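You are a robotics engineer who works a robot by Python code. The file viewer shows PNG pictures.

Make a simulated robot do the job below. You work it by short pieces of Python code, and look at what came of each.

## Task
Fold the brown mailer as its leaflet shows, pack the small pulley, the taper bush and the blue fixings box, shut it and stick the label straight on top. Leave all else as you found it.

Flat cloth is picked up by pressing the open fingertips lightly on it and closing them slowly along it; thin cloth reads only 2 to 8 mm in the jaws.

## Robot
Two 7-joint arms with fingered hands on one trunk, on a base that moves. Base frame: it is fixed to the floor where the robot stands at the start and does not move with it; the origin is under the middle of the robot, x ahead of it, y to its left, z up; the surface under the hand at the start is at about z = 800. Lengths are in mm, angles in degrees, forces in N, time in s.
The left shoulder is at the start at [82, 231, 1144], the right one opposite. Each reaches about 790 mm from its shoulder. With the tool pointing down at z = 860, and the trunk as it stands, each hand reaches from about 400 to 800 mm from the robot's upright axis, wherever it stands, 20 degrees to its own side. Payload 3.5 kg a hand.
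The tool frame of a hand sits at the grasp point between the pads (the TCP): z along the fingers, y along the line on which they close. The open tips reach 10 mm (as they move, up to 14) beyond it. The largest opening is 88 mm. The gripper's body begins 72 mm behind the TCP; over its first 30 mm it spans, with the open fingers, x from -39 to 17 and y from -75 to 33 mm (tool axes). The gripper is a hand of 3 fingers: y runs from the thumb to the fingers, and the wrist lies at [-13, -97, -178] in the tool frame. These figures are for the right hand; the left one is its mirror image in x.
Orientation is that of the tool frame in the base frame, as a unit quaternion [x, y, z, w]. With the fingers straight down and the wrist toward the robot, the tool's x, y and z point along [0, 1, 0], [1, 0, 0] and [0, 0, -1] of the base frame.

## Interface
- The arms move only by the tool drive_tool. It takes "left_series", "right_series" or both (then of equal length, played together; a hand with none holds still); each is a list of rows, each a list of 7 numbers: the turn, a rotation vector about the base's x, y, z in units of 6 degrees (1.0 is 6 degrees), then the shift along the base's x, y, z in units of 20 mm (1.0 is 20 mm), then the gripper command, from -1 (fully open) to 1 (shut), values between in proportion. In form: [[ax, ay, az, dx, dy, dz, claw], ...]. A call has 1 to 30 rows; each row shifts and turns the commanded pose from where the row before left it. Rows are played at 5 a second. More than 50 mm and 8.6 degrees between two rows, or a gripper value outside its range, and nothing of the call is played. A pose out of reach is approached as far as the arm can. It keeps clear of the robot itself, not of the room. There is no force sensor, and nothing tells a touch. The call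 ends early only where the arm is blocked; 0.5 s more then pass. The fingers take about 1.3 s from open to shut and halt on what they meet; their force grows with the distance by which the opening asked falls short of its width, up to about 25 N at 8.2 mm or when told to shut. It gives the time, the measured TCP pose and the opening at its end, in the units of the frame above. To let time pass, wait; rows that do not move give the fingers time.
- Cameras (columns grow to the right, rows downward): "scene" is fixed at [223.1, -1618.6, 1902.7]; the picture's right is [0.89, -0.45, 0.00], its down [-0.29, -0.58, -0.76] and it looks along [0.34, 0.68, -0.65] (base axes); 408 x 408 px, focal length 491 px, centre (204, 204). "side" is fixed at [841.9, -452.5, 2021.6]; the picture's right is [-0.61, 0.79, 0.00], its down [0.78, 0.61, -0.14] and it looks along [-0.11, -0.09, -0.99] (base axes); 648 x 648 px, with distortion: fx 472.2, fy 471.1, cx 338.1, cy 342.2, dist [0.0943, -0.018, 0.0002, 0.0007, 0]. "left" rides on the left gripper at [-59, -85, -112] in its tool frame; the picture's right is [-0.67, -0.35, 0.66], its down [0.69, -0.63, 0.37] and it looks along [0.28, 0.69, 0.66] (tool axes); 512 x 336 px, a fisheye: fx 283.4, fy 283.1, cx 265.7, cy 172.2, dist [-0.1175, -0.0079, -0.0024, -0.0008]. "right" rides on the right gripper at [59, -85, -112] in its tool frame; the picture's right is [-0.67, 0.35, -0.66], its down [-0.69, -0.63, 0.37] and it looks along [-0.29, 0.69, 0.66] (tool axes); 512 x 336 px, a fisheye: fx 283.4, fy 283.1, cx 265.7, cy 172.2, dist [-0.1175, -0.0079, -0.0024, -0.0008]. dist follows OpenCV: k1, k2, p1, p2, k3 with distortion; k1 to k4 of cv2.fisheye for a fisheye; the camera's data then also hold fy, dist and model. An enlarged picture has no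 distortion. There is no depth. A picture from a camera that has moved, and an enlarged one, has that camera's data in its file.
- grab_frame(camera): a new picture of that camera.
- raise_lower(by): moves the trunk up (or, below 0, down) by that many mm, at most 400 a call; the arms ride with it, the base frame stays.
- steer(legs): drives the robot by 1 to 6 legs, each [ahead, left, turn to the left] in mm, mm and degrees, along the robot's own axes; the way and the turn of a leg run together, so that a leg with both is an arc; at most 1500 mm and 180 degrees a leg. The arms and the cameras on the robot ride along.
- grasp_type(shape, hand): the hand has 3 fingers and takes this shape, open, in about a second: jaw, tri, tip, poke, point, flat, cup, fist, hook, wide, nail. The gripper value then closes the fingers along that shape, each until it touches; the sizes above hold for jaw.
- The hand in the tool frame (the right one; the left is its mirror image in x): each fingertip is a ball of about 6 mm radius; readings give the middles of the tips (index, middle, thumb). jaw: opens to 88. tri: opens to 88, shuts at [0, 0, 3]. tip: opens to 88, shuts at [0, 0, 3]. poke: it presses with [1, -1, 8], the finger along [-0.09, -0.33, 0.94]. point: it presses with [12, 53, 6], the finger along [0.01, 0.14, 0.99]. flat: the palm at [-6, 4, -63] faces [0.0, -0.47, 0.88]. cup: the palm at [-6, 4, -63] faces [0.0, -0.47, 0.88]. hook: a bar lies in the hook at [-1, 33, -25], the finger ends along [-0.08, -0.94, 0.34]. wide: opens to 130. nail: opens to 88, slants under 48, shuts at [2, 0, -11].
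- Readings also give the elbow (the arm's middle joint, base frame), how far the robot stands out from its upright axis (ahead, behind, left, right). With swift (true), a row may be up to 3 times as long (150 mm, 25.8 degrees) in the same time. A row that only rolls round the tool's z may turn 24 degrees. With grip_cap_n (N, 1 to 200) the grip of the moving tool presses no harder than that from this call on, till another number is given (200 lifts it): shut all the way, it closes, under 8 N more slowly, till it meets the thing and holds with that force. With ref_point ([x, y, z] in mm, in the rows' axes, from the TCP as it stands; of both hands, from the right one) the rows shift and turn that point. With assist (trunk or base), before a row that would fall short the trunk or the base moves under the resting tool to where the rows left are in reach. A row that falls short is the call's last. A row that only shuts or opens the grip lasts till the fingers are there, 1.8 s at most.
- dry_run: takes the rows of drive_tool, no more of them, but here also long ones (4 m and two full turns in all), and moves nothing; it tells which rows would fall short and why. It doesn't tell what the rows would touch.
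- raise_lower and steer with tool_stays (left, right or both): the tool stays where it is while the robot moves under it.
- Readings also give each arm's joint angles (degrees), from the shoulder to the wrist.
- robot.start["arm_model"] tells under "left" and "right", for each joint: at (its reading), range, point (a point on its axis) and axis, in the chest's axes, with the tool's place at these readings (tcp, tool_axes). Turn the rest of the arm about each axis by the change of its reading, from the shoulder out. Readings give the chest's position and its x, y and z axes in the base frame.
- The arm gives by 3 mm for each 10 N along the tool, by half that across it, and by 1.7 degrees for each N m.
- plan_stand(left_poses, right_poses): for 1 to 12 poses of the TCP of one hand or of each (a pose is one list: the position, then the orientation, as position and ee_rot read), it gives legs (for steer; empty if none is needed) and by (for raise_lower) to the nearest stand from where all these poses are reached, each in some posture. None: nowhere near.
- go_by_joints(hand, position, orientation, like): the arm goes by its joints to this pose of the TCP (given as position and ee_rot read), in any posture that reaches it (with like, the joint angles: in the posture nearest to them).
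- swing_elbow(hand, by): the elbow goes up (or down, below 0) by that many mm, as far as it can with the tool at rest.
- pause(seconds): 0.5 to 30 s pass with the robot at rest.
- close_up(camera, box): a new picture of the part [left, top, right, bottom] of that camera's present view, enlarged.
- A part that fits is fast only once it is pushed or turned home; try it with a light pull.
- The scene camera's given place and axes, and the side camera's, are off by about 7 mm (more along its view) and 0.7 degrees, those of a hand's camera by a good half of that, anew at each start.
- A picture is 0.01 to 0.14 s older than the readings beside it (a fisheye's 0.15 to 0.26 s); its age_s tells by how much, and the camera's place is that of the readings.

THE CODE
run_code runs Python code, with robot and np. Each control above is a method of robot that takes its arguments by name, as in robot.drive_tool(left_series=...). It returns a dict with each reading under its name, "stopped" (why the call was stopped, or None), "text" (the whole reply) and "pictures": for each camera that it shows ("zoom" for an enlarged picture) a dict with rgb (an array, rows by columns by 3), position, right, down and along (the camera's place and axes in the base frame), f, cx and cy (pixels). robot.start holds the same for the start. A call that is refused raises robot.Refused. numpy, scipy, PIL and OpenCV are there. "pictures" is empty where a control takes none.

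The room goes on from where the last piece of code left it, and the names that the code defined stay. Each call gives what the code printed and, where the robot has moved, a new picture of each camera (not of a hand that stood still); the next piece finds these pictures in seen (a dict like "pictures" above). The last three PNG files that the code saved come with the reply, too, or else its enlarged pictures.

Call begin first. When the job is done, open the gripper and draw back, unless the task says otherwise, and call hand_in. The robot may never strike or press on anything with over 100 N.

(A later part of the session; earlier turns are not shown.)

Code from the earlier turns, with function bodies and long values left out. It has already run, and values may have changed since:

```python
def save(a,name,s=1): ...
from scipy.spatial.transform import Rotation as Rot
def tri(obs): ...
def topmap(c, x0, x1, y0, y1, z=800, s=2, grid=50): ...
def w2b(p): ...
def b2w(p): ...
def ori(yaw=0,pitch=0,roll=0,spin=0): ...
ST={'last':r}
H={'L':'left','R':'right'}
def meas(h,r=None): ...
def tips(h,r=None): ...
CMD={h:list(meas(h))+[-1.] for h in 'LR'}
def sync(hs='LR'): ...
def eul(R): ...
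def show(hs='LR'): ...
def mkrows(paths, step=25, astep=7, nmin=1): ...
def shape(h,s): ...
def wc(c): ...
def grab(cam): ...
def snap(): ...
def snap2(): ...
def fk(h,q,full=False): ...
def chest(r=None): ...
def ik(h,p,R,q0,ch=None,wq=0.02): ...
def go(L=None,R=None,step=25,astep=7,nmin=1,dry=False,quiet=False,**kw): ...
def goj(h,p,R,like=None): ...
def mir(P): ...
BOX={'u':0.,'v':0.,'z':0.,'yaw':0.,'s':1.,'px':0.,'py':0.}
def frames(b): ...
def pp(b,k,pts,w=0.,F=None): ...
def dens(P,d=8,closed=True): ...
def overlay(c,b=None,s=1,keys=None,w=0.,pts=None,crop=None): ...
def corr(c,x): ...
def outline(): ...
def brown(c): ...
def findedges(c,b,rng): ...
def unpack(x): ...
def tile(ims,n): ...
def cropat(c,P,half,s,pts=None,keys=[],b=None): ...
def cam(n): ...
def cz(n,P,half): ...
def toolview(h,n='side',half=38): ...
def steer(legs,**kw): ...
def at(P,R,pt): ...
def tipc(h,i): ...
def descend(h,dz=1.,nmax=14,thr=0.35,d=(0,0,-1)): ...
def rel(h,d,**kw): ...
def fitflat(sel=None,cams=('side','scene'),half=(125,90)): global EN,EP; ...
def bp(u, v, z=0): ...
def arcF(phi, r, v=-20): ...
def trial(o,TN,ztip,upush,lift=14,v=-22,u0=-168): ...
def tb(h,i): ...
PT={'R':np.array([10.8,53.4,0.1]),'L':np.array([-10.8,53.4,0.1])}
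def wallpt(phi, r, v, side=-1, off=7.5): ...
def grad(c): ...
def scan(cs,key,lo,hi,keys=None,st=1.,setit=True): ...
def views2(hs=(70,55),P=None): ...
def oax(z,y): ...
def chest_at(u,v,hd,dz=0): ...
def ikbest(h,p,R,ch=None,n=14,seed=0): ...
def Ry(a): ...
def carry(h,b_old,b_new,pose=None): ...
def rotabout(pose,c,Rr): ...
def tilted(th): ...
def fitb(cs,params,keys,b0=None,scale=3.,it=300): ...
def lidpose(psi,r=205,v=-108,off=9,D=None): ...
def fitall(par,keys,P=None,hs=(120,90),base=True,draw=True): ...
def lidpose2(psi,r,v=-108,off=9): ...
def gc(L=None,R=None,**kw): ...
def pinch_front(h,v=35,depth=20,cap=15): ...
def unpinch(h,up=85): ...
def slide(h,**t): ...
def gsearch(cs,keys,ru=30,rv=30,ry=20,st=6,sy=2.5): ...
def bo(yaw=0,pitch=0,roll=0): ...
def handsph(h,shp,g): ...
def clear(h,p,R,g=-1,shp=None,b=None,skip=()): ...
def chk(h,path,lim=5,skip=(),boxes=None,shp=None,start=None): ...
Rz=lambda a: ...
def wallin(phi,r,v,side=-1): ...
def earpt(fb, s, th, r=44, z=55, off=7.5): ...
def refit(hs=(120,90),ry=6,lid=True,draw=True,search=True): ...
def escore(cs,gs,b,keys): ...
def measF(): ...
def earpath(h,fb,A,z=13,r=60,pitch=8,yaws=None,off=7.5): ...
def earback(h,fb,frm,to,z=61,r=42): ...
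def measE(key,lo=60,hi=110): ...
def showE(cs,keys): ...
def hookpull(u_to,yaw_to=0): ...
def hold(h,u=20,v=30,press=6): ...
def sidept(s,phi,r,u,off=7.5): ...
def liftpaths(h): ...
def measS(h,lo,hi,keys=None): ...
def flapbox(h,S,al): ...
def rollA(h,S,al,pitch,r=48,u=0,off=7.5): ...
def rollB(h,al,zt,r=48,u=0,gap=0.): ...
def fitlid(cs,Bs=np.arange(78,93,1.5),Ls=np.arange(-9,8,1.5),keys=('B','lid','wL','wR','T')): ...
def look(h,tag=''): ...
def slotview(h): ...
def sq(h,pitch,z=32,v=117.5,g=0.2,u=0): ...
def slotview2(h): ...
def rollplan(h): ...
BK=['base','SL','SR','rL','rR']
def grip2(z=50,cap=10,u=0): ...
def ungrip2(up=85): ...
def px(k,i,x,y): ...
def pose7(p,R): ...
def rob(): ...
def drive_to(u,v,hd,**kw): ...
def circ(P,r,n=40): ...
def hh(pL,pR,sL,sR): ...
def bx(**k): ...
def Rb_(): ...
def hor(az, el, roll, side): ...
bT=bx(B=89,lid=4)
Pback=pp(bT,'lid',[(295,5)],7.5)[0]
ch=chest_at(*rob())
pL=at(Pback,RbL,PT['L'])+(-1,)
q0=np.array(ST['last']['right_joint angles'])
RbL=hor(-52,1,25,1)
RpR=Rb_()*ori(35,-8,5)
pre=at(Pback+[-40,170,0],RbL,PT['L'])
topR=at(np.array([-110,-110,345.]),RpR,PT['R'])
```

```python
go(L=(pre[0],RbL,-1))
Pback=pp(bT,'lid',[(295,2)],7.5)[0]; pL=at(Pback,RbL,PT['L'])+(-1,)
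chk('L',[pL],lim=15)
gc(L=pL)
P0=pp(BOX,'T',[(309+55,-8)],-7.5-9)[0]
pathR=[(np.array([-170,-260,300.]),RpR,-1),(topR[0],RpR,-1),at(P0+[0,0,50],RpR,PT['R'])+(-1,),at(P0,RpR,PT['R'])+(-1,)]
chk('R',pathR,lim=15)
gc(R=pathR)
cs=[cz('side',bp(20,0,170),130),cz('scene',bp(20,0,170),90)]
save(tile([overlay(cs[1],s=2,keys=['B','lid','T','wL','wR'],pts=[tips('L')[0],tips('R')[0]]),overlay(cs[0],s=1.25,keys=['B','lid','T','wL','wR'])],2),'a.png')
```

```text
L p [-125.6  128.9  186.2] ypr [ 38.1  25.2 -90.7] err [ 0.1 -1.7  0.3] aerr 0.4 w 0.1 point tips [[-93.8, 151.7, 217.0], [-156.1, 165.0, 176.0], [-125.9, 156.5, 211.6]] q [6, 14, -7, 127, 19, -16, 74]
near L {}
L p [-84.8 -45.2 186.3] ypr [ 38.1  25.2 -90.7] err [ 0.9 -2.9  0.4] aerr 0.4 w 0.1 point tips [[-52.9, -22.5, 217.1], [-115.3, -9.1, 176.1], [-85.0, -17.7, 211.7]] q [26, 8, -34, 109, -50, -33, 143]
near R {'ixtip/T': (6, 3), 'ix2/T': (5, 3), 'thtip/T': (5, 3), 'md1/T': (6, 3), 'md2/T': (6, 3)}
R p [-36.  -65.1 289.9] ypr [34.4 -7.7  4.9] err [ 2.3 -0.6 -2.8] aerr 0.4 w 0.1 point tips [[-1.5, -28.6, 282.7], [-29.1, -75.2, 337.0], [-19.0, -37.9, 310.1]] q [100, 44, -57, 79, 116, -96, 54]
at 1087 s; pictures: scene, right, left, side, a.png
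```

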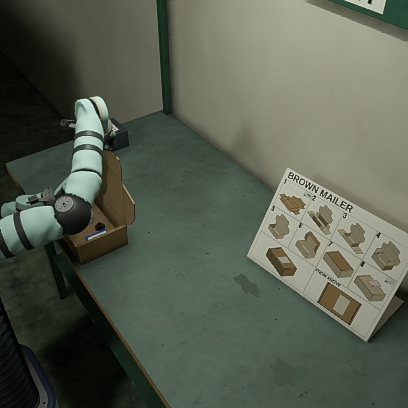

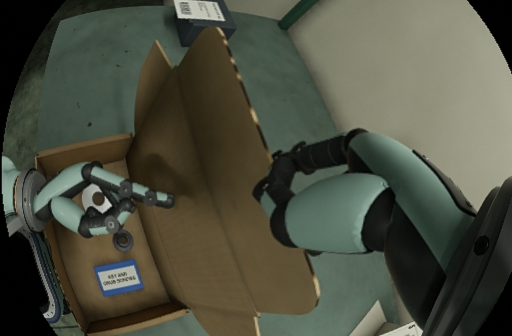

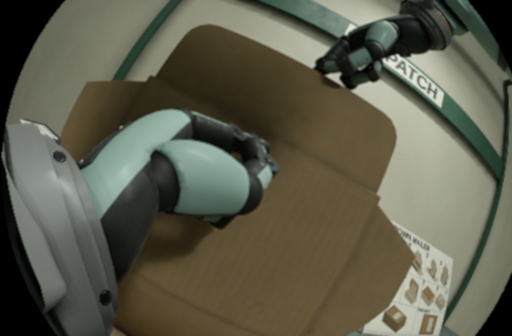

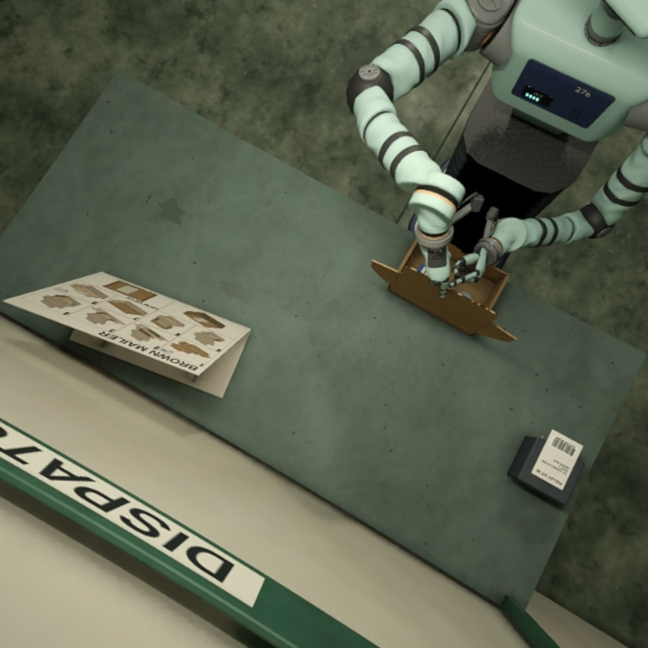

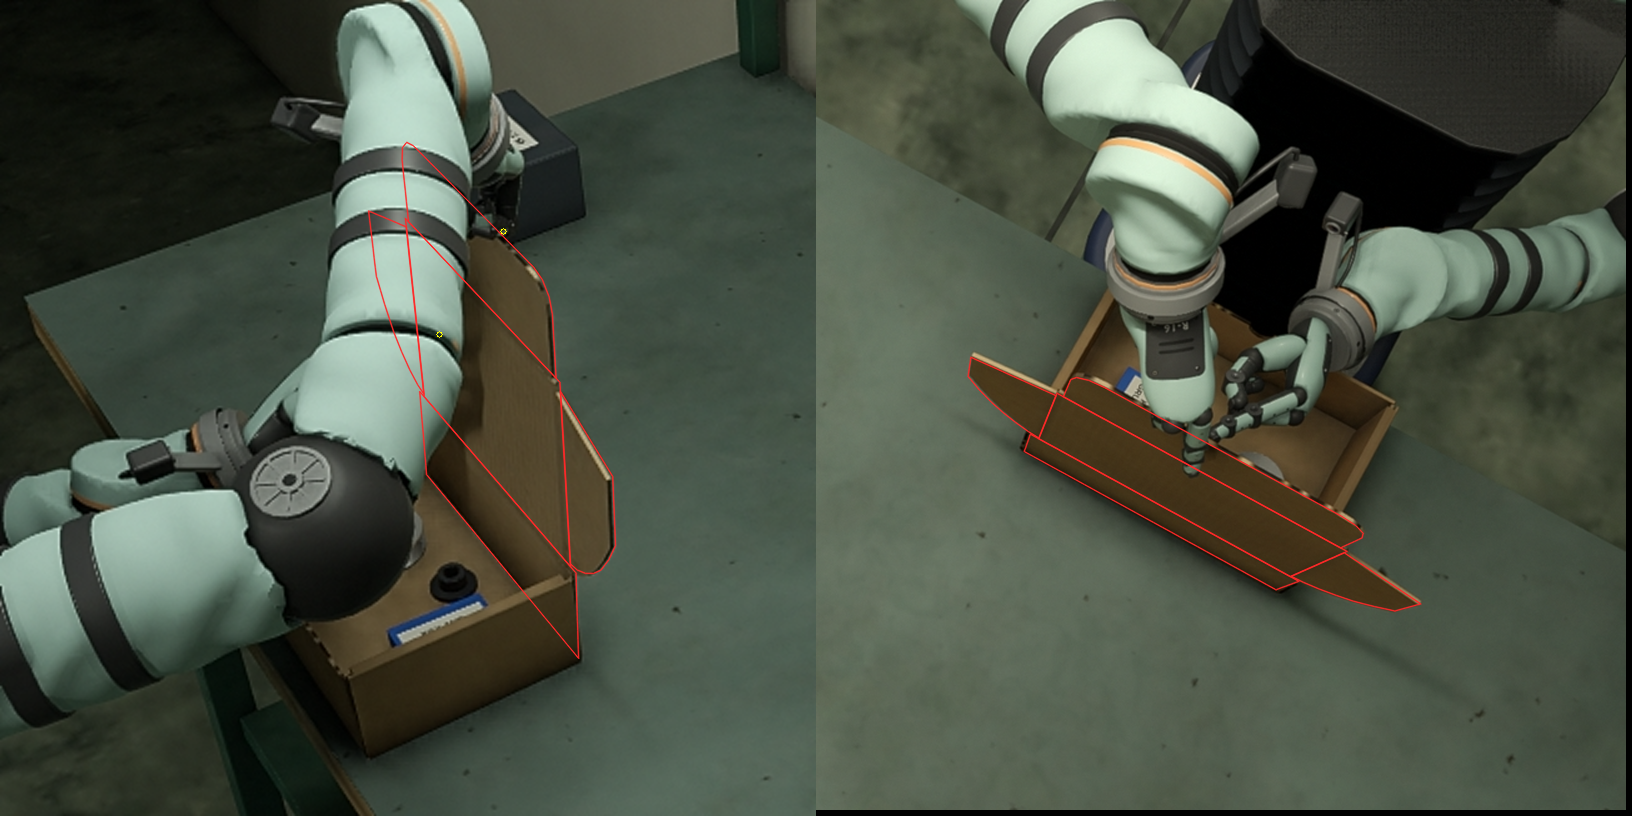

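```python
print(ST['last']['left_fingertips'],ST['last']['right_fingertips'])
def ftip(h,i=0): return np.array(ST['last'][H[h]+'_fingertips'][i],float)
PTL,PTR=ftip('L'),ftip('R')
def tk(th,r=56,v=-6,b=None):
    b=dict(b or bT); b['T']=th
    return at(pp(b,'T',[(309+r,v)],-7.5)[0]+[-2,0,2.5],RpR,PTR)+(-1,)
go(L=at(Pback+[0,2,0],RbL,PTL)+(-1,))
go(R=[tk(0,58),tk(15,58),tk(30,57),tk(45)],step=6)
def look(keys=['base','B','lid','T','wL','wR'],b=None,P=None):
    P=bp(20,0,150) if P is None else P
    cs=[cz('side',P,130),cam('left'),cam('right')]
    return cs
def draw3(cs,b=None,keys=['base','F','B','lid','T','wL','wR']):
    save(np.hstack([overlay(cs[0],b,s=1.4,keys=keys)[:900],np.vstack([overlay(c,b,s=1.34,keys=keys)[:450] for c in cs[1:3]])]),'a.png')
cs=look(); draw3(cs,bx(B=89,lid=4,T=45)); show('L')
```

```text
[[-11.2, 48.5, 1.9], [7.9, -5.9, -47.3], [-16.1, 26.0, -21.6]] [[10.5, 49.7, 1.5], [-8.2, -6.2, -47.6], [14.8, 26.5, -22.8]]
L p [-81.9 -37.5 186.6] ypr [ 38.   25.  -90.7] err [ 1.3 -1.4 -0.9] aerr 0.4 w 0.1 point tips [[-50.0, -14.7, 217.3], [-112.4, -1.4, 176.4], [-82.1, -9.9, 212.0]] q [26, 9, -34, 109, -49, -33, 143]
R p [-115.4  -61.   285.4] ypr [34.2 -7.3  5.1] err [ 2.2 -1.4 -0.3] aerr 0.8 w 0.1 point tips [[-77.7, -20.7, 280.1], [-108.6, -71.4, 332.5], [-98.3, -34.0, 305.8]] q [100, 53, -59, 101, 116, -94, 69]
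L p [-82.6 -37.6 186.8] ypr [ 38.2  25.1 -91. ] err [ 0.6 -1.5 -0.7] aerr 0.2 w 80.6 point tips [[-50.7, -13.4, 216.8], [-113.1, -1.5, 176.4], [-82.9, -9.9, 212.1]] q [25, 9, -34, 109, -49, -33, 143]
at 1091 s; pictures: scene, right, left, side, a.png
```

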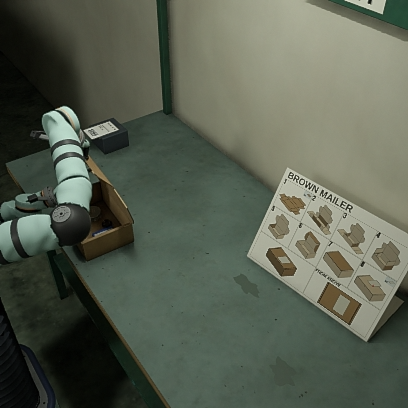

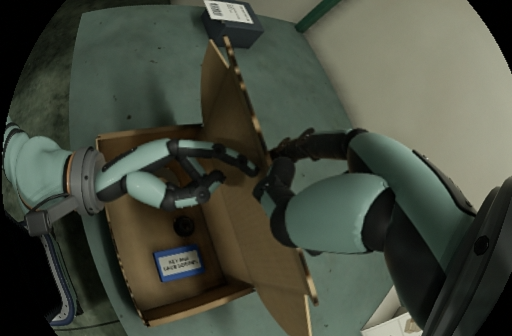

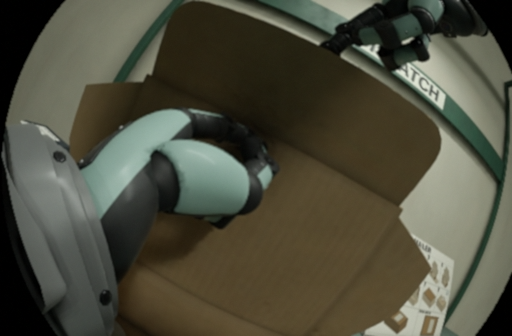

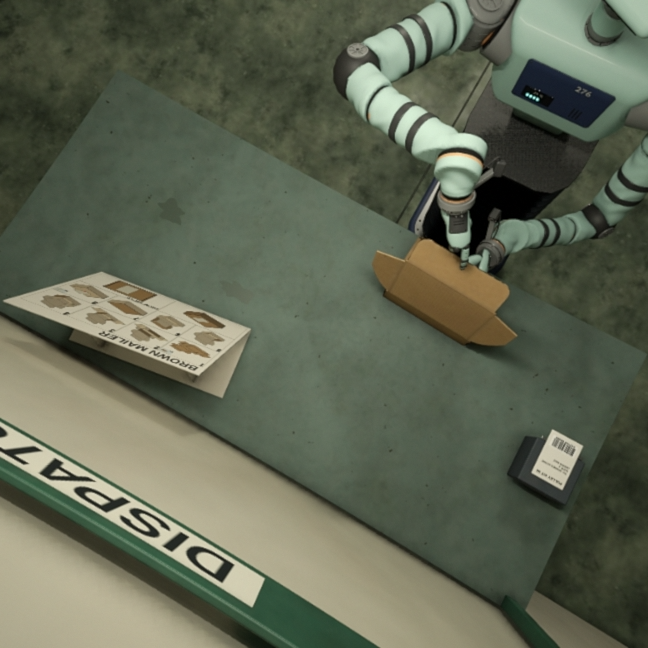

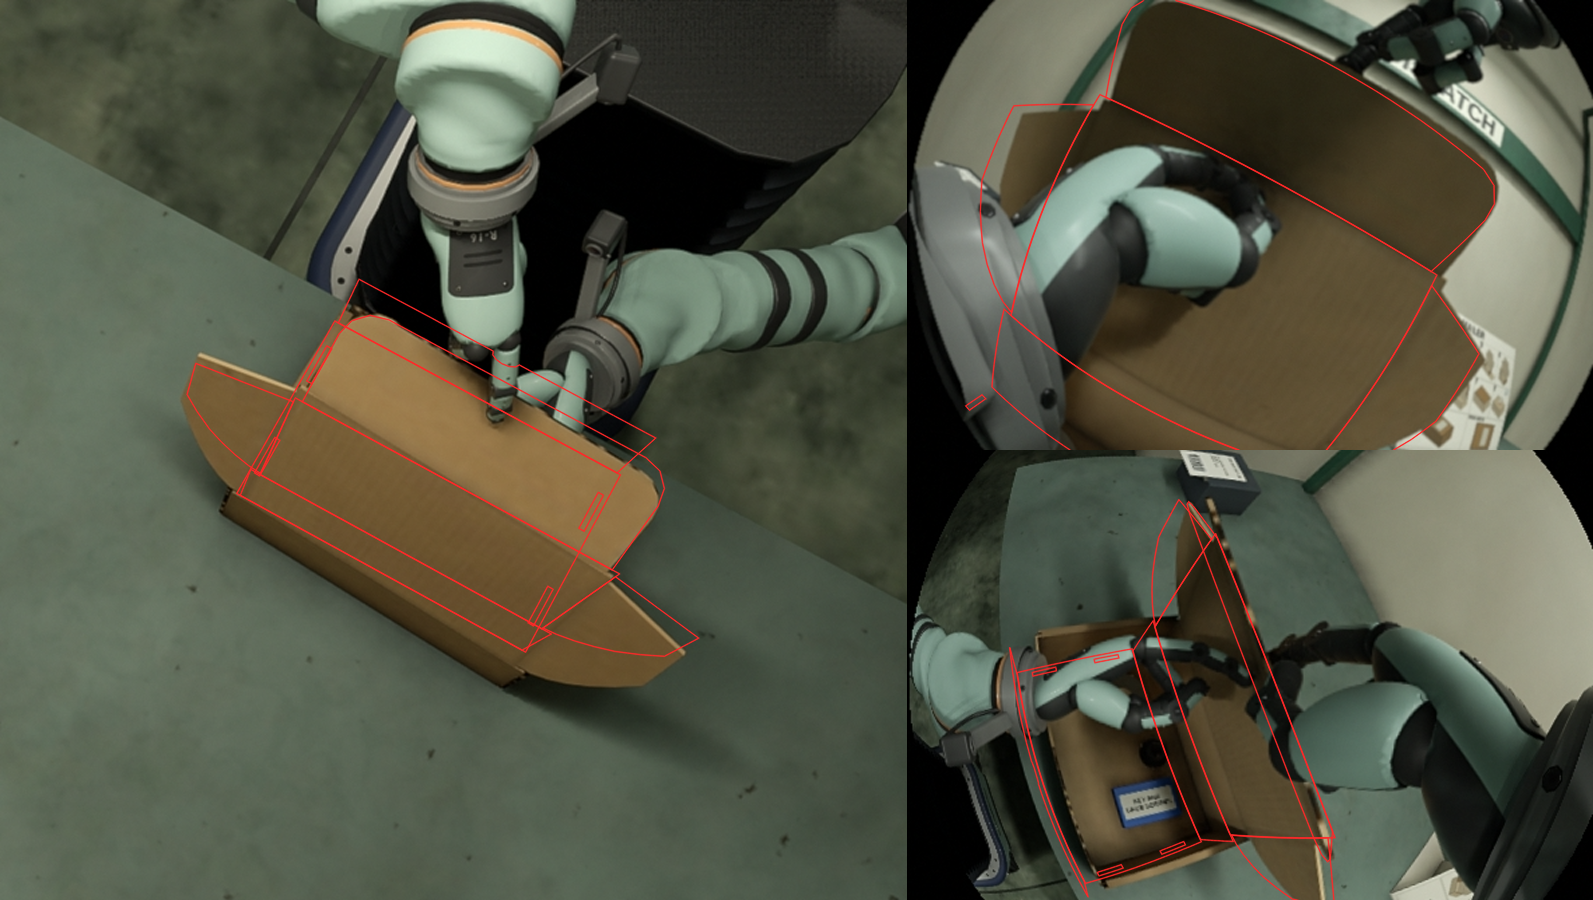

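```python
print(BK)
b=bx(u=BOX['u']+24,yaw=-3.5,B=85,lid=19,T=33)
cs4=cs+[cz('scene',bp(20,0,120),80)]
import copy
old=dict(BOX); BOX.update(b)
for it in range(2):
    BOX.update(fitb(cs4,['u','v','yaw','B','lid','T'],['base','F','B','lid','T','wL','wR','SR','iR','iL']))
draw3(cs); print({k:round(v,1) for k,v in BOX.items()})
```

```text
['base', 'SL', 'SR', 'rL', 'rR']
fit {'u': -90.8, 'v': -16.0, 'yaw': -3.5, 'B': 87.2, 'lid': 17.5, 'T': 22.8} 0.414
fit {'u': -90.1, 'v': -15.8, 'yaw': -3.4, 'B': 87.8, 'lid': 16.9, 'T': 22.7} 0.418
{'u': -90.1, 'v': -15.8, 'z': np.float64(0.0), 'yaw': -3.4, 's': np.float64(1.0), 'px': 0.0, 'py': 0.0, 'F': 86.0, 'B': 87.8, 'lid': 16.9, 'T': 22.7, 'eFL': 90, 'eBL': 90, 'wL': 0.0, 'SL': 89.5, 'rL': 90, 'iL': 90, 'eFR': 90, 'eBR': 90, 'wR': 0.6, 'SR': 89.5, 'rR': 90, 'iR': 90}
at 1091 s; pictures: a.png
```

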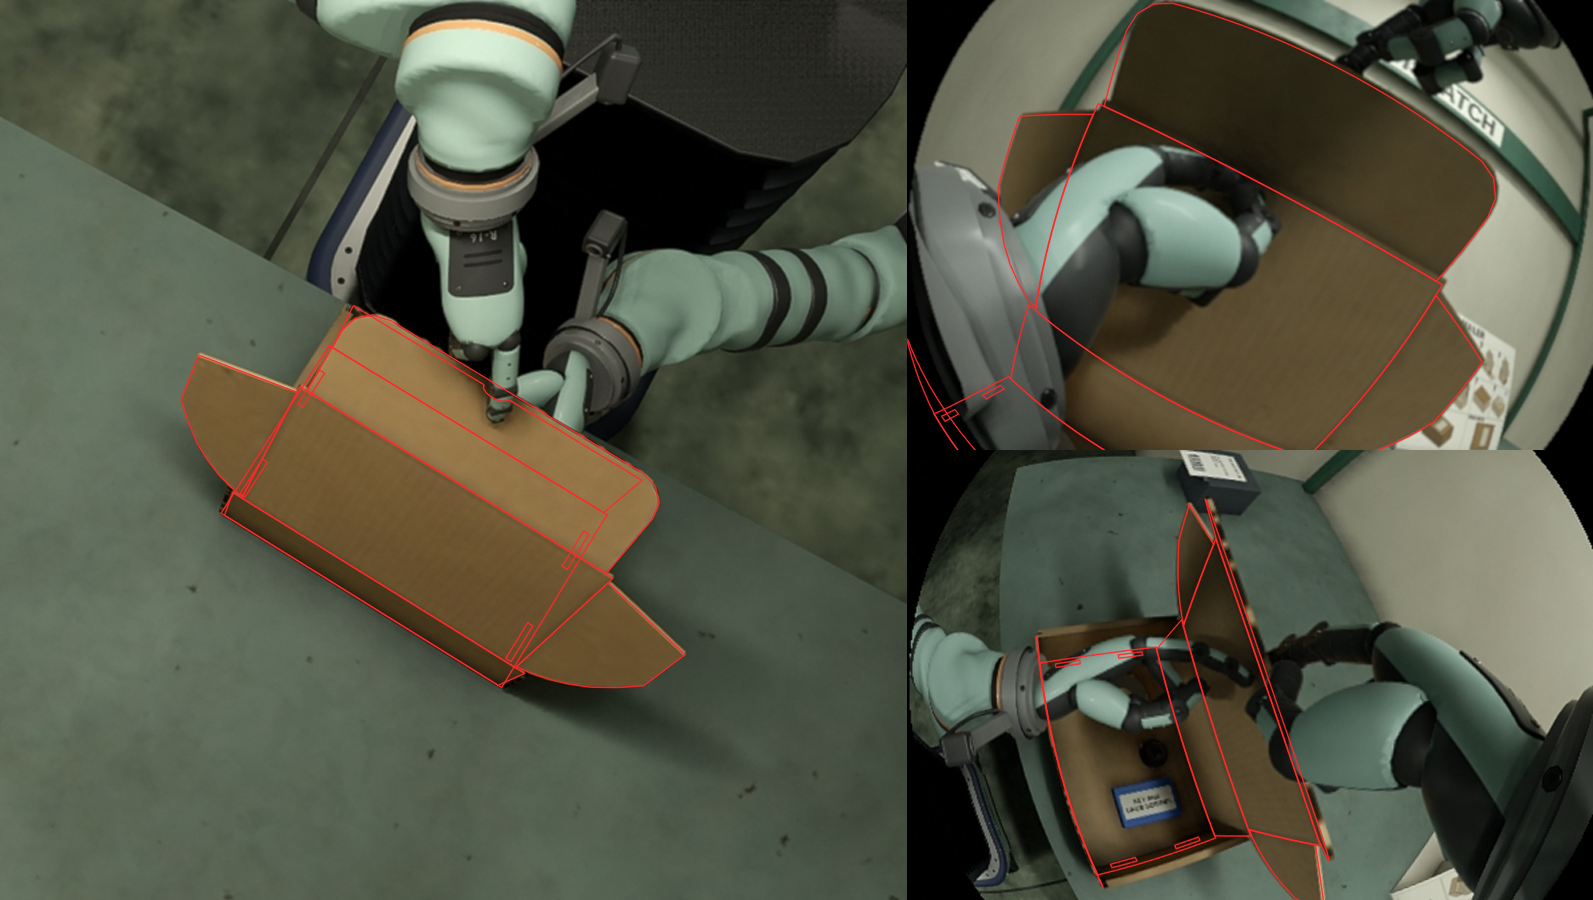

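```python
Fr=frames(BOX)
def loc(k,P,b=None): return (np.linalg.inv(frames(b or BOX)[k])@np.r_[P,1])[:3]
print('back',loc('lid',tips('L')[0]),'push',loc('T',tips('R')[0]))
lb=loc('lid',tips('L')[0]); lp=loc('T',tips('R')[0])
eL=CMD['L'][0]-tips('L')[0]; eR=CMD['R'][0]-tips('R')[0]
def tk(th,r,b=None,v=None):
    b=dict(b or BOX); b['T']=th
    return (pp(b,'T',[(309+r,lp[1] if v is None else v)],lp[2])[0]+eR,RpR,-1)
def bk(s): return (pp(BOX,'lid',[(s,lb[1])],lb[2])[0]+eL,RbL,-1)
r0=lp[0]-309
pr=[tk(35,r0+1),tk(47,r0+2),tk(59,r0+3),tk(70,r0+4)]; pl=[bk(lb[0]-2),bk(lb[0]-4),bk(lb[0]-6),bk(lb[0]-8)]
print({k:round(v) for k,v in clear('L',*pl[-1],'point',bx(T=70)).items() if v<12},hh(pl[-1],pr[-1],'point','point'))
go(L=pl,R=pr,step=5)
cs=look(); BOX['T']=68
BOX.update(fitb(cs,['u','v','yaw','B','lid','T'],['base','F','B','lid','T','wL','wR','SR','iR','iL'])); draw3(cs)
```

```text
back [299.2   4.8   5.6] push [368.4  -4.1  -8.5]
{('ixtip', 'lid'): -4, ('ixtip', 'T'): 8} (37, 'thtip', 'ixtip')
L p [-80.5 -38.  181.3] ypr [ 38.2  25.1 -91. ] err [ 0.7 -1.8  1.5] aerr 0.2 w 0.0 point tips [[-46.2, -7.9, 215.2], [-110.9, -1.9, 170.9], [-80.7, -10.4, 206.6]] q [25, 8, -33, 108, -52, -31, 144]
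R p [-150.5  -57.6  246.8] ypr [34.3 -7.4  5.2] err [ 0.1  0.  -0.8] aerr 0.7 w 80.7 point tips [[-116.0, -20.7, 240.7], [-143.6, -68.0, 293.9], [-133.4, -30.6, 267.2]] q [96, 55, -60, 112, 110, -91, 75]
fit {'u': -85.6, 'v': -16.7, 'yaw': -3.8, 'B': 86.6, 'lid': 18.3, 'T': 69.0} 0.305
at 1094 s; pictures: scene, right, left, side, a.png
```

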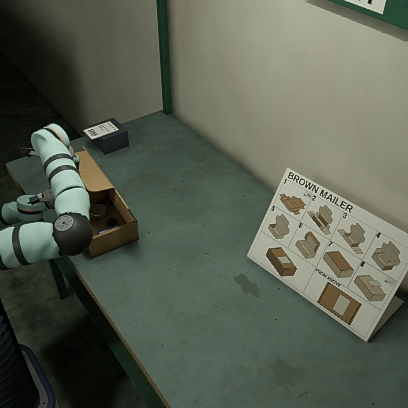

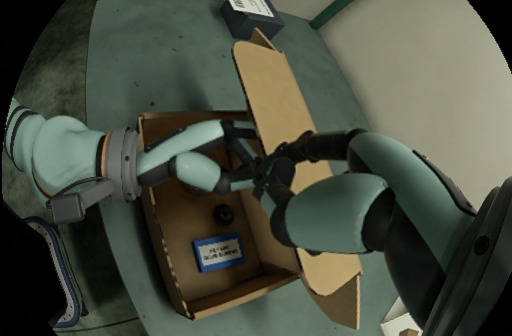

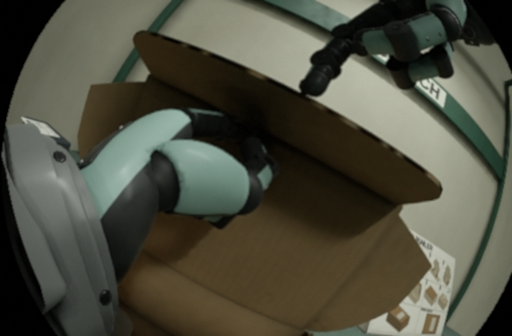

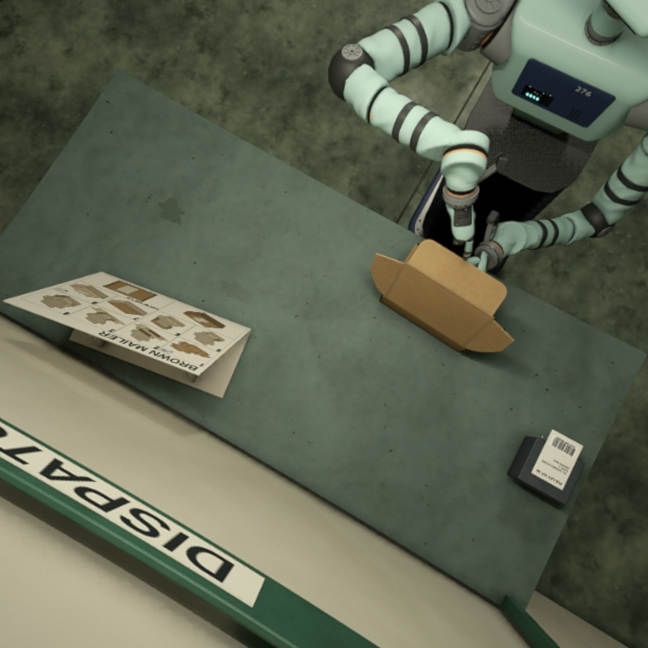

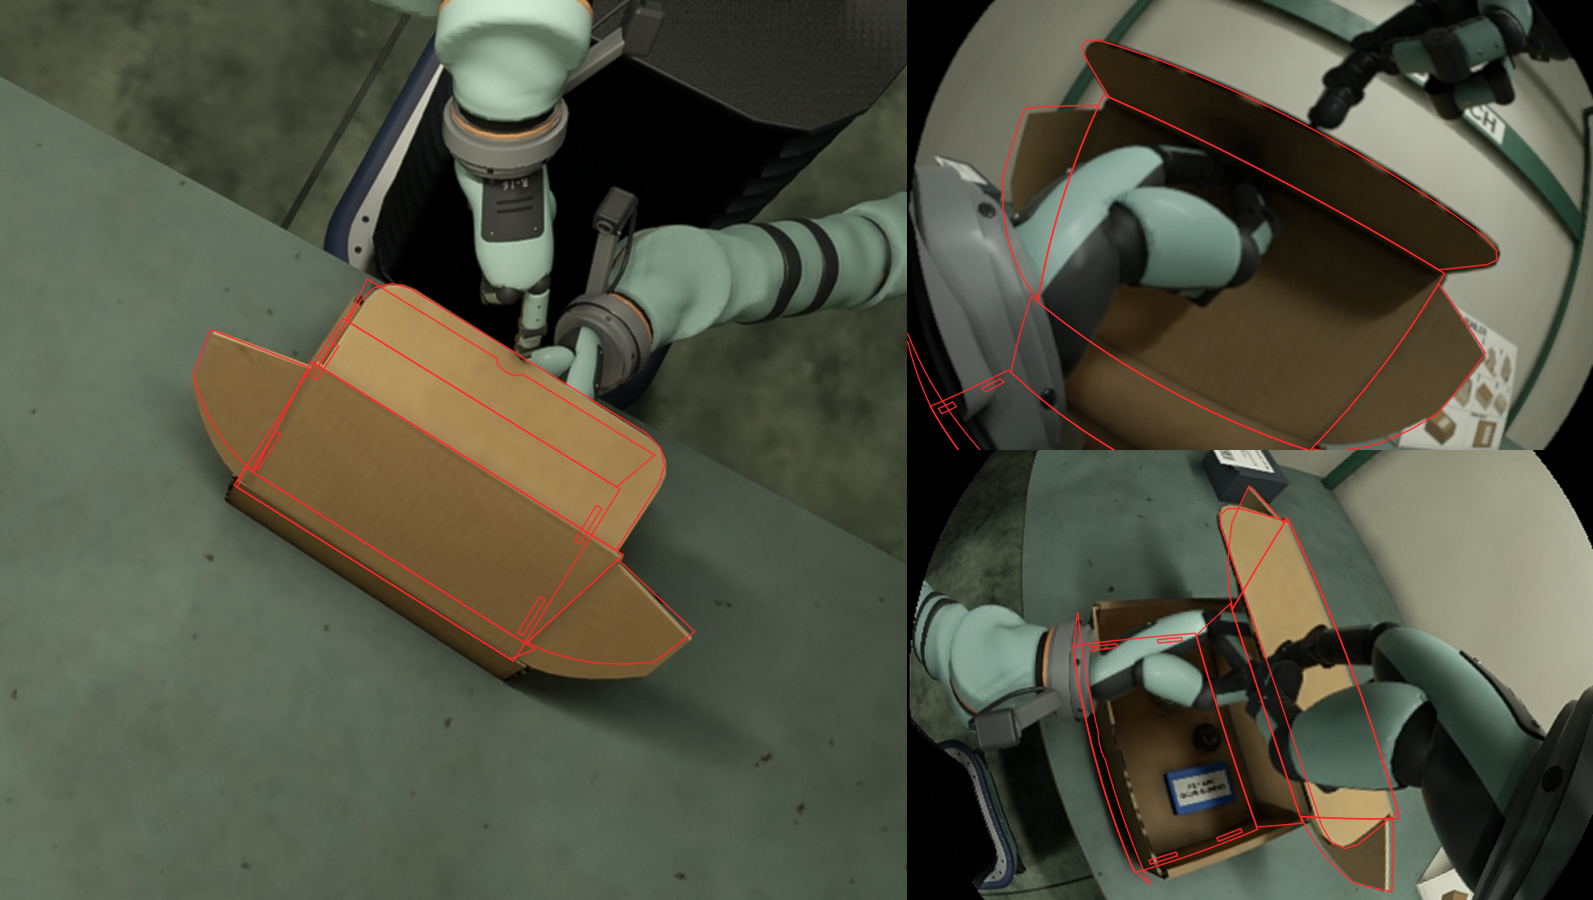

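```python
ALLK=['base','F','B','lid','T','wL','wR','SR','iR','iL']
cs4=cs+[cz('scene',bp(20,0,120),80)]
def multifit(cs,inits,params,keys):
    gs=[grad(c) for c in cs]; best=None
    for i in inits:
        b=fitb(cs,params,keys,b0=bx(**i),scale=2.); s=escore(cs,gs,b,keys)
        if best is None or s>best[0]: best=(s,b)
    BOX.update(best[1]); return best[0]
multifit(cs4,[dict(u=-74,lid=23,T=62,B=88,yaw=-4.5),dict(u=-70,lid=25,T=60,B=88,yaw=-4)],['u','v','yaw','B','lid','T'],ALLK)
draw3(cs); print('back',loc('lid',tips('L')[0]),'push',loc('T',tips('R')[0]))
```

```text
fit {'u': -71.9, 'v': -16.0, 'yaw': -5.1, 'B': 87.5, 'lid': 22.3, 'T': 62.1} 0.434
fit {'u': -69.6, 'v': -16.0, 'yaw': -5.0, 'B': 88.1, 'lid': 22.4, 'T': 60.8} 0.44
back [303.2  10.    6.8] push [383.4  -8.8  -6.4]
at 1094 s; pictures: a.png
```

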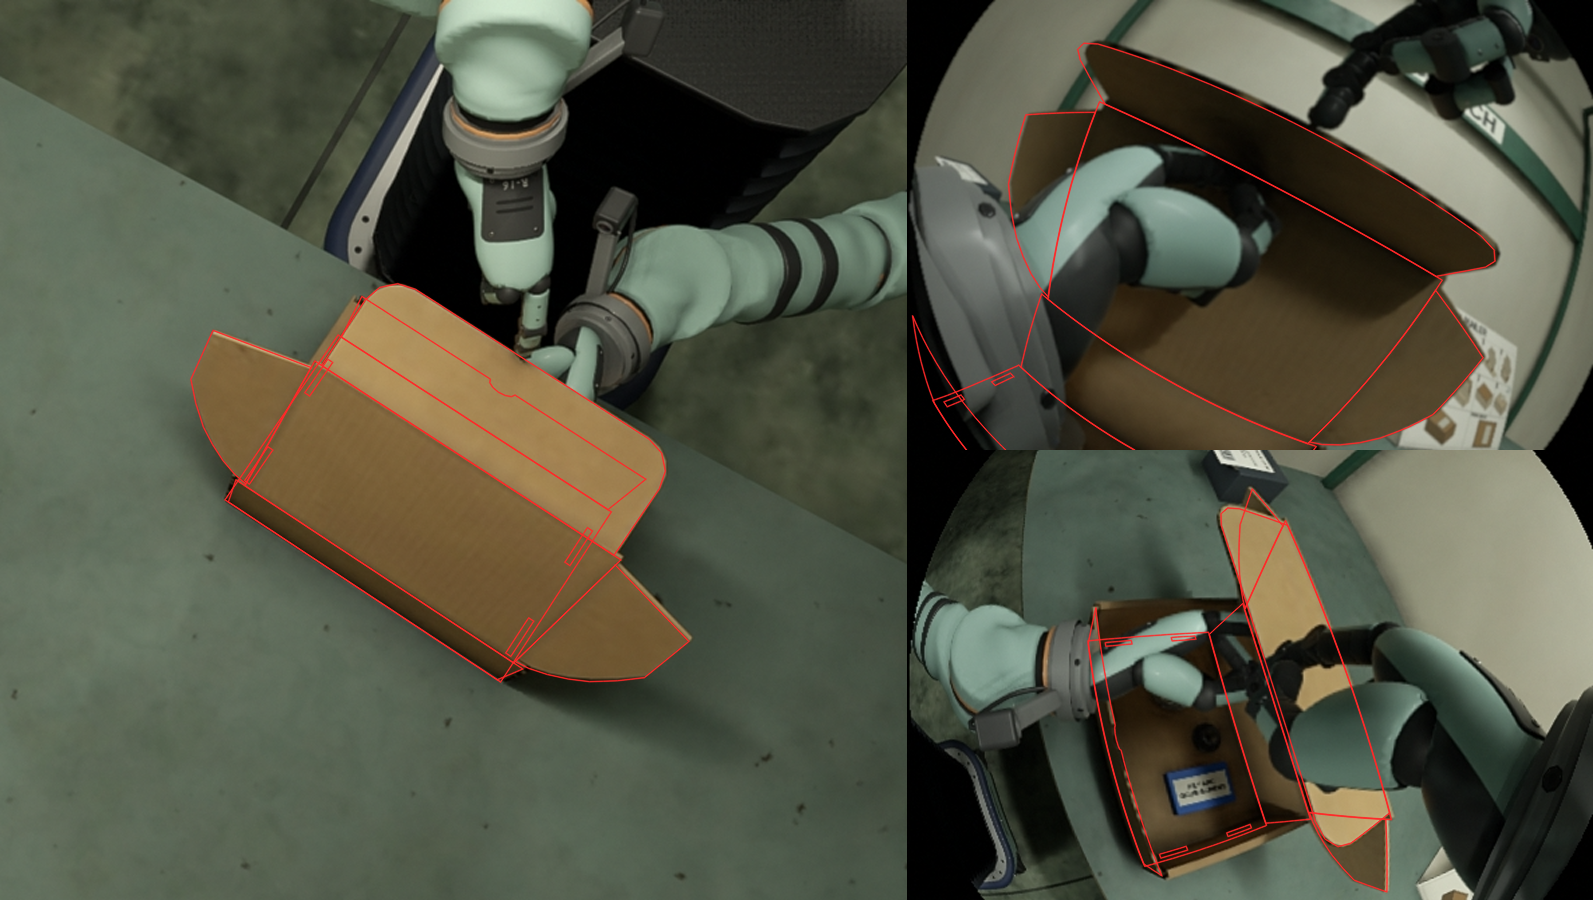

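```python
bF=dict(BOX)
p=CMD['R'][0]
go(R=[(p+[8,0,10],RpR,-1),(p+[25,0,28],RpR,-1),(p+[48,0,46],RpR,-1),(p+[62,0,70],RpR,-1),(p+[50,0,100],RpR,-1)],step=8)
cs=look(); cs4=cs+[cz('scene',bp(20,0,120),80)]
multifit(cs4,[dict(lid=10,T=37),dict(lid=14,T=42),dict(lid=7,T=32)],['u','v','yaw','B','lid','T'],ALLK); draw3(cs)
```

```text
R p [-99.  -57.2 345.4] ypr [34.5 -7.7  4.9] err [ 1.6  0.4 -2.2] aerr 0.4 w 0.0 point tips [[-62.4, -17.3, 339.4], [-92.0, -67.3, 392.5], [-81.9, -30.0, 365.6]] q [108, 50, -59, 90, 124, -100, 65]
fit {'u': -69.6, 'v': -15.8, 'yaw': -5.1, 'B': 89.3, 'lid': 7.2, 'T': 36.9} 0.449
fit {'u': -67.8, 'v': -15.2, 'yaw': -5.2, 'B': 93.1, 'lid': 1.9, 'T': 41.0} 0.427
fit {'u': -71.4, 'v': -18.8, 'yaw': -4.8, 'B': 88.1, 'lid': 8.7, 'T': 35.1} 0.447
at 1098 s; pictures: scene, right, left, side, a.png
```

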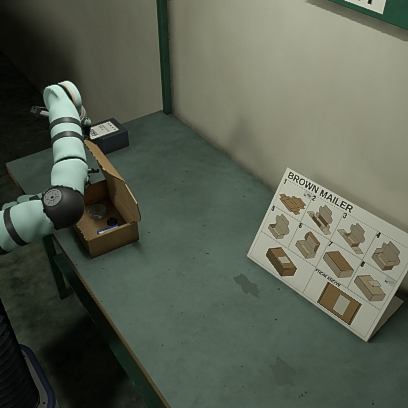

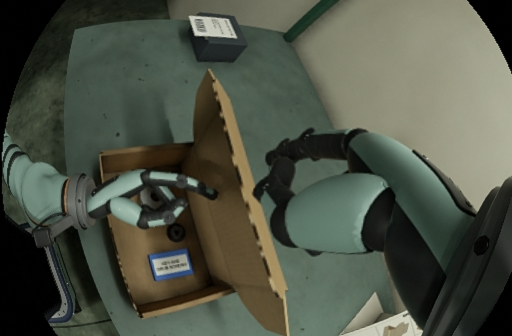

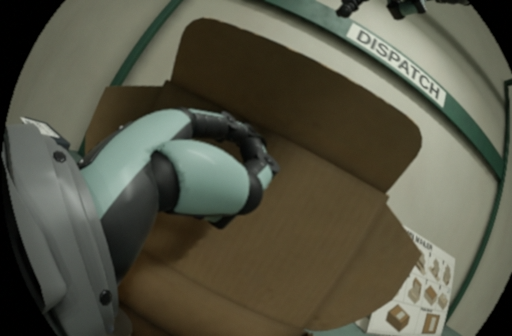

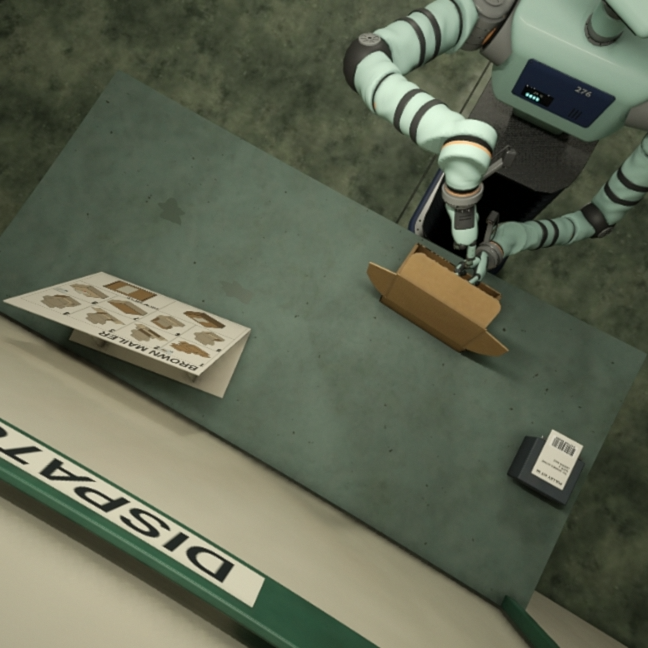

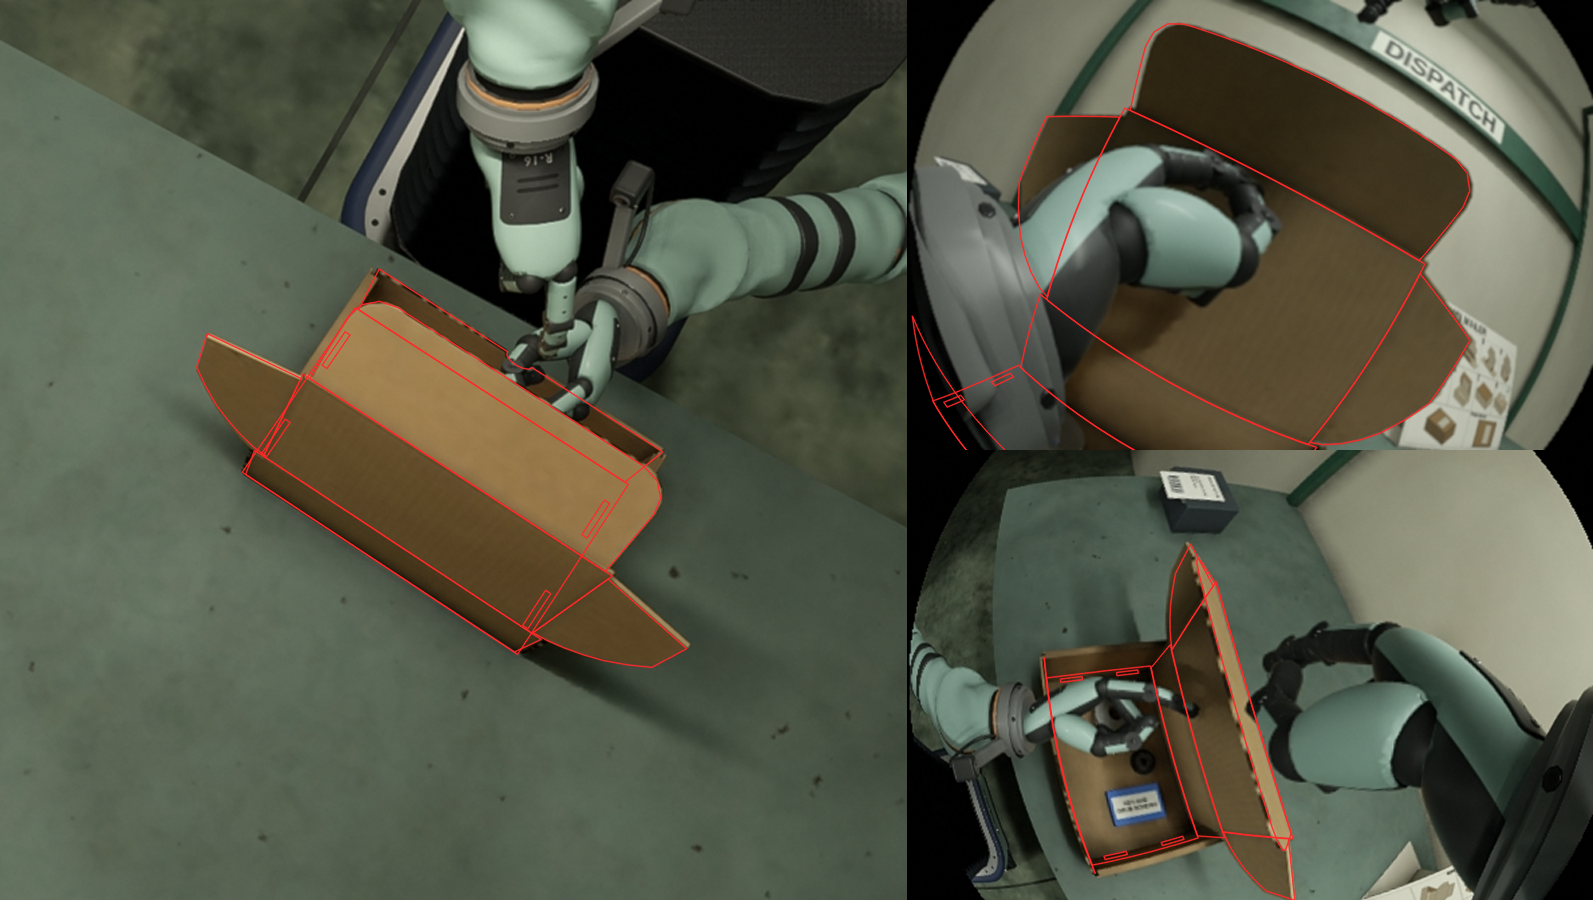

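```python
bF=bx(B=88.5,lid=21.5)
def corner(th,v,b=None,rad=7.3):
    b=dict(b or bF); return pp(b,'lid',[(309-rad/np.tan(np.radians((180-th)/2)),v)],rad)[0]
qL=np.array(ST['last']['left_joint angles']); qR=np.array(ST['last']['right_joint angles'])
for az,el,roll in [(-85,0,30),(-90,0,40),(-80,5,35),(-90,-5,30)]:
    R_=hor(az,el,roll,1); print(az,el,roll)
    for th in (60,90,118):
        pl_=at(corner(th,88),R_,PT['L'])+(-1,); b=dict(bF,T=th)
        pr_=at(pp(b,'T',[(309+55,78)],-7.5)[0],RpR,PT['R'])+(-1,)
        print('   ',th,{k[0]+'/'+k[1]:round(v) for k,v in clear('L',*pl_,'point',b).items() if v<7},hh(pl_,pr_,'point','point'),{k[0]+'/'+k[1]:round(v) for k,v in clear('R',*pr_,'point',b).items() if v<7},ik('L',pl_[0],pl_[1],qL,ch)[0].round(),ik('R',pr_[0],pr_[1],qR,ch))
```

```text
-85 0 30
    60 {'ixtip/lid': 0, 'ix2/T': 5, 'ixtip/T': 0} (38, 'thtip', 'ixtip') {'ixtip/T': 0} [ 31.  35. -19.  96. -43.  32. 139.] (array([103.2,  38.6, -63.7,  95.1, 109. , -91.6,  74.9]), np.float64(0.004341336580814063))
    90 {'ixtip/lid': 0, 'thtip/T': 0, 'ix2/T': 1, 'ixtip/T': 0} (27, 'thtip', 'ixtip') {'ixtip/T': 0} [ 31.  35. -19.  95. -43.  32. 139.] (array([ 99.8,  38. , -64.5,  97. , 104.7, -89.8,  75.5]), np.float64(0.005559271311172818))
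    118 {'ixtip/lid': 0, 'thtip/T': 0, 'ix2/T': -3, 'ixtip/T': -3} (23, 'thtip', 'ixtip') {'ixtip/T': 0} [ 31.  34. -19.  94. -43.  33. 138.] (array([ 96.9,  36.9, -65. ,  95.2, 101.2, -87.7,  73. ]), np.float64(0.005970320232010663))
-90 0 40
    60 {'ix2/lid': 6, 'ixtip/lid': 0, 'ix2/T': 5, 'ixtip/T': 0, 'ix2/wL': 7} (42, 'ixtip', 'ixtip') {'ixtip/T': 0} [ 35.  31. -17.  84. -43.  51. 121.] (array([103.2,  38.6, -63.7,  95.1, 109. , -91.6,  74.9]), np.float64(0.004341336580814063))
    90 {'ix2/lid': 6, 'ixtip/lid': 0, 'thtip/T': 6, 'ix2/T': 3, 'ixtip/T': 0, 'ix2/wL': 7} (32, 'thtip', 'ixtip') {'ixtip/T': 0} [ 35.  31. -17.  83. -43.  51. 120.] (array([ 99.8,  38. , -64.5,  97. , 104.7, -89.8,  75.5]), np.float64(0.005559271311172818))
    118 {'ix2/lid': 6, 'ixtip/lid': 0, 'thtip/T': -1, 'ix2/T': -1, 'ixtip/T': 0, 'ix2/wL': 7} (26, 'thtip', 'ixtip') {'ixtip/T': 0} [ 35.  30. -17.  82. -43.  52. 119.] (array([ 96.9,  36.9, -65. ,  95.2, 101.2, -87.7,  73. ]), np.float64(0.005970320232010663))
-80 5 35
    60 {'ixtip/lid': 0, 'ixtip/T': 0} (39, 'thtip', 'ixtip') {'ixtip/T': 0} [ 28.  25. -14.  94. -43.  34. 128.] (array([103.2,  38.6, -63.7,  95.1, 109. , -91.6,  74.9]), np.float64(0.004341336580814063))
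    90 {'ixtip/lid': 0, 'thtip/T': 3, 'ix2/T': 2, 'ixtip/T': 0} (25, 'thtip', 'ixtip') {'ixtip/T': 0} [ 28.  25. -14.  93. -43.  34. 127.] (array([ 99.8,  38. , -64.5,  97. , 104.7, -89.8,  75.5]), np.float64(0.005559271311172818))
    118 {'ixtip/lid': 0, 'th2/T': 4, 'thtip/T': -3, 'ix2/T': -3, 'ixtip/T': -2} (18, 'thtip', 'ixtip') {'ixtip/T': 0} [ 28.  24. -14.  92. -43.  35. 126.] (array([ 96.9,  36.9, -65. ,  95.2, 101.2, -87.7,  73. ]), np.float64(0.005970320232010663))
-90 -5 30
    60 {'ix2/lid': 6, 'ixtip/lid': 0, 'ix2/T': 3, 'ixtip/T': 0, 'ix2/wL': 7} (40, 'thtip', 'ixtip') {'ixtip/T': 0} [ 35.  40. -22.  93. -44.  37. 140.] (array([103.2,  38.6, -63.7,  95.1, 109. , -91.6,  74.9]), np.float64(0.004341336580814063))
    90 {'ix2/lid': 6, 'ixtip/lid': 0, 'thtip/T': 1, 'ix2/T': 0, 'ixtip/T': 0, 'ix2/wL': 7} (30, 'thtip', 'ixtip') {'ixtip/T': 0} [ 35.  40. -22.  93. -44.  38. 140.] (array([ 99.8,  38. , -64.5,  97. , 104.7, -89.8,  75.5]), np.float64(0.005559271311172818))
    118 {'ix2/lid': 6, 'ixtip/lid': 0, 'thtip/T': 2, 'ix2/T': -3, 'ixtip/T': -3, 'ix2/wL': 7} (28, 'thtip', 'ixtip') {'ixtip/T': 0} [ 35.  40. -22.  92. -44.  39. 139.] (array([ 96.9,  36.9, -65. ,  95.2, 101.2, -87.7,  73. ]), np.float64(0.005970320232010663))
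at 1098 s; pictures: none, as the robot has not moved
```

```python
RbL=hor(-92,3,48,1); VB,VP=90,80
for th in (65,118):
    pl_=at(corner(th,VB),RbL,PT['L'])+(-1,)
    print({k[0]+'/'+k[1]:round(v) for k,v in clear('L',*pl_,'point',dict(bF,T=th)).items() if v<12})
PTL=np.array([-11.2,48.5,1.9]); PTR=np.array([10.5,49.7,1.5])
Pc=corner(70,VB)
pathL=[at(tips('L')[0]+[-25,40,-5],hor(-60,1,28,1),PTL)+(-1,),at(Pc+[-20,20,0],RbL,PTL)+(-1,),at(Pc,RbL,PTL)+(-1,)]
chk('L',pathL,lim=15)
def tk(b,th,r,w=-7.5): return at(pp(dict(b,T=th),'T',[(309+r,VP)],w)[0],RpR,PTR)+(-1,)
pathR=[tk(BOX,37,50,-50),tk(BOX,37,52,-14)]
chk('R',pathR,lim=12)
gc(L=pathL); gc(R=pathR)
print('back',loc('lid',tips('L')[0],bF),'push',loc('T',tips('R')[0]))
cs=look(); draw3(cs)
```

```text
{'ix2/lid': 5, 'ixtip/lid': 0, 'ix2/T': 7, 'ixtip/T': 0, 'ix1/wL': 10, 'ix2/wL': 6, 'ixtip/wL': 6, 'md1/wL': 11}
{'ix2/lid': 5, 'ixtip/lid': 0, 'th2/T': 12, 'thtip/T': 1, 'ix2/T': 1, 'ixtip/T': 0, 'ix1/wL': 10, 'ix2/wL': 6, 'ixtip/wL': 6, 'md1/wL': 11}
near L {}
near R {'ixtip/T': (9, 1)}
L p [-61.7  71.9 173.3] ypr [ -3.6  47.9 -94.7] err [ 1.6 -2.7  0.6] aerr 0.1 w 80.4 point tips [[-35.0, 71.6, 219.6], [-54.1, 118.1, 161.1], [-53.5, 94.3, 202.2]] q [38, 21, -10, 72, -52, 68, 109]
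R p [-59.4  23.9 284.4] ypr [34.5 -7.8  4.9] err [ 1.7 -0.2 -2.4] aerr 0.3 w 0.0 point tips [[-22.8, 63.9, 278.3], [-52.3, 14.0, 331.5], [-42.3, 51.2, 304.6]] q [106, 34, -62, 76, 113, -93, 62]
back [305.7  90.6   2.1] push [357.8  83.3 -15.8]
at 1104 s; pictures: scene, right, left, side, a.png
```

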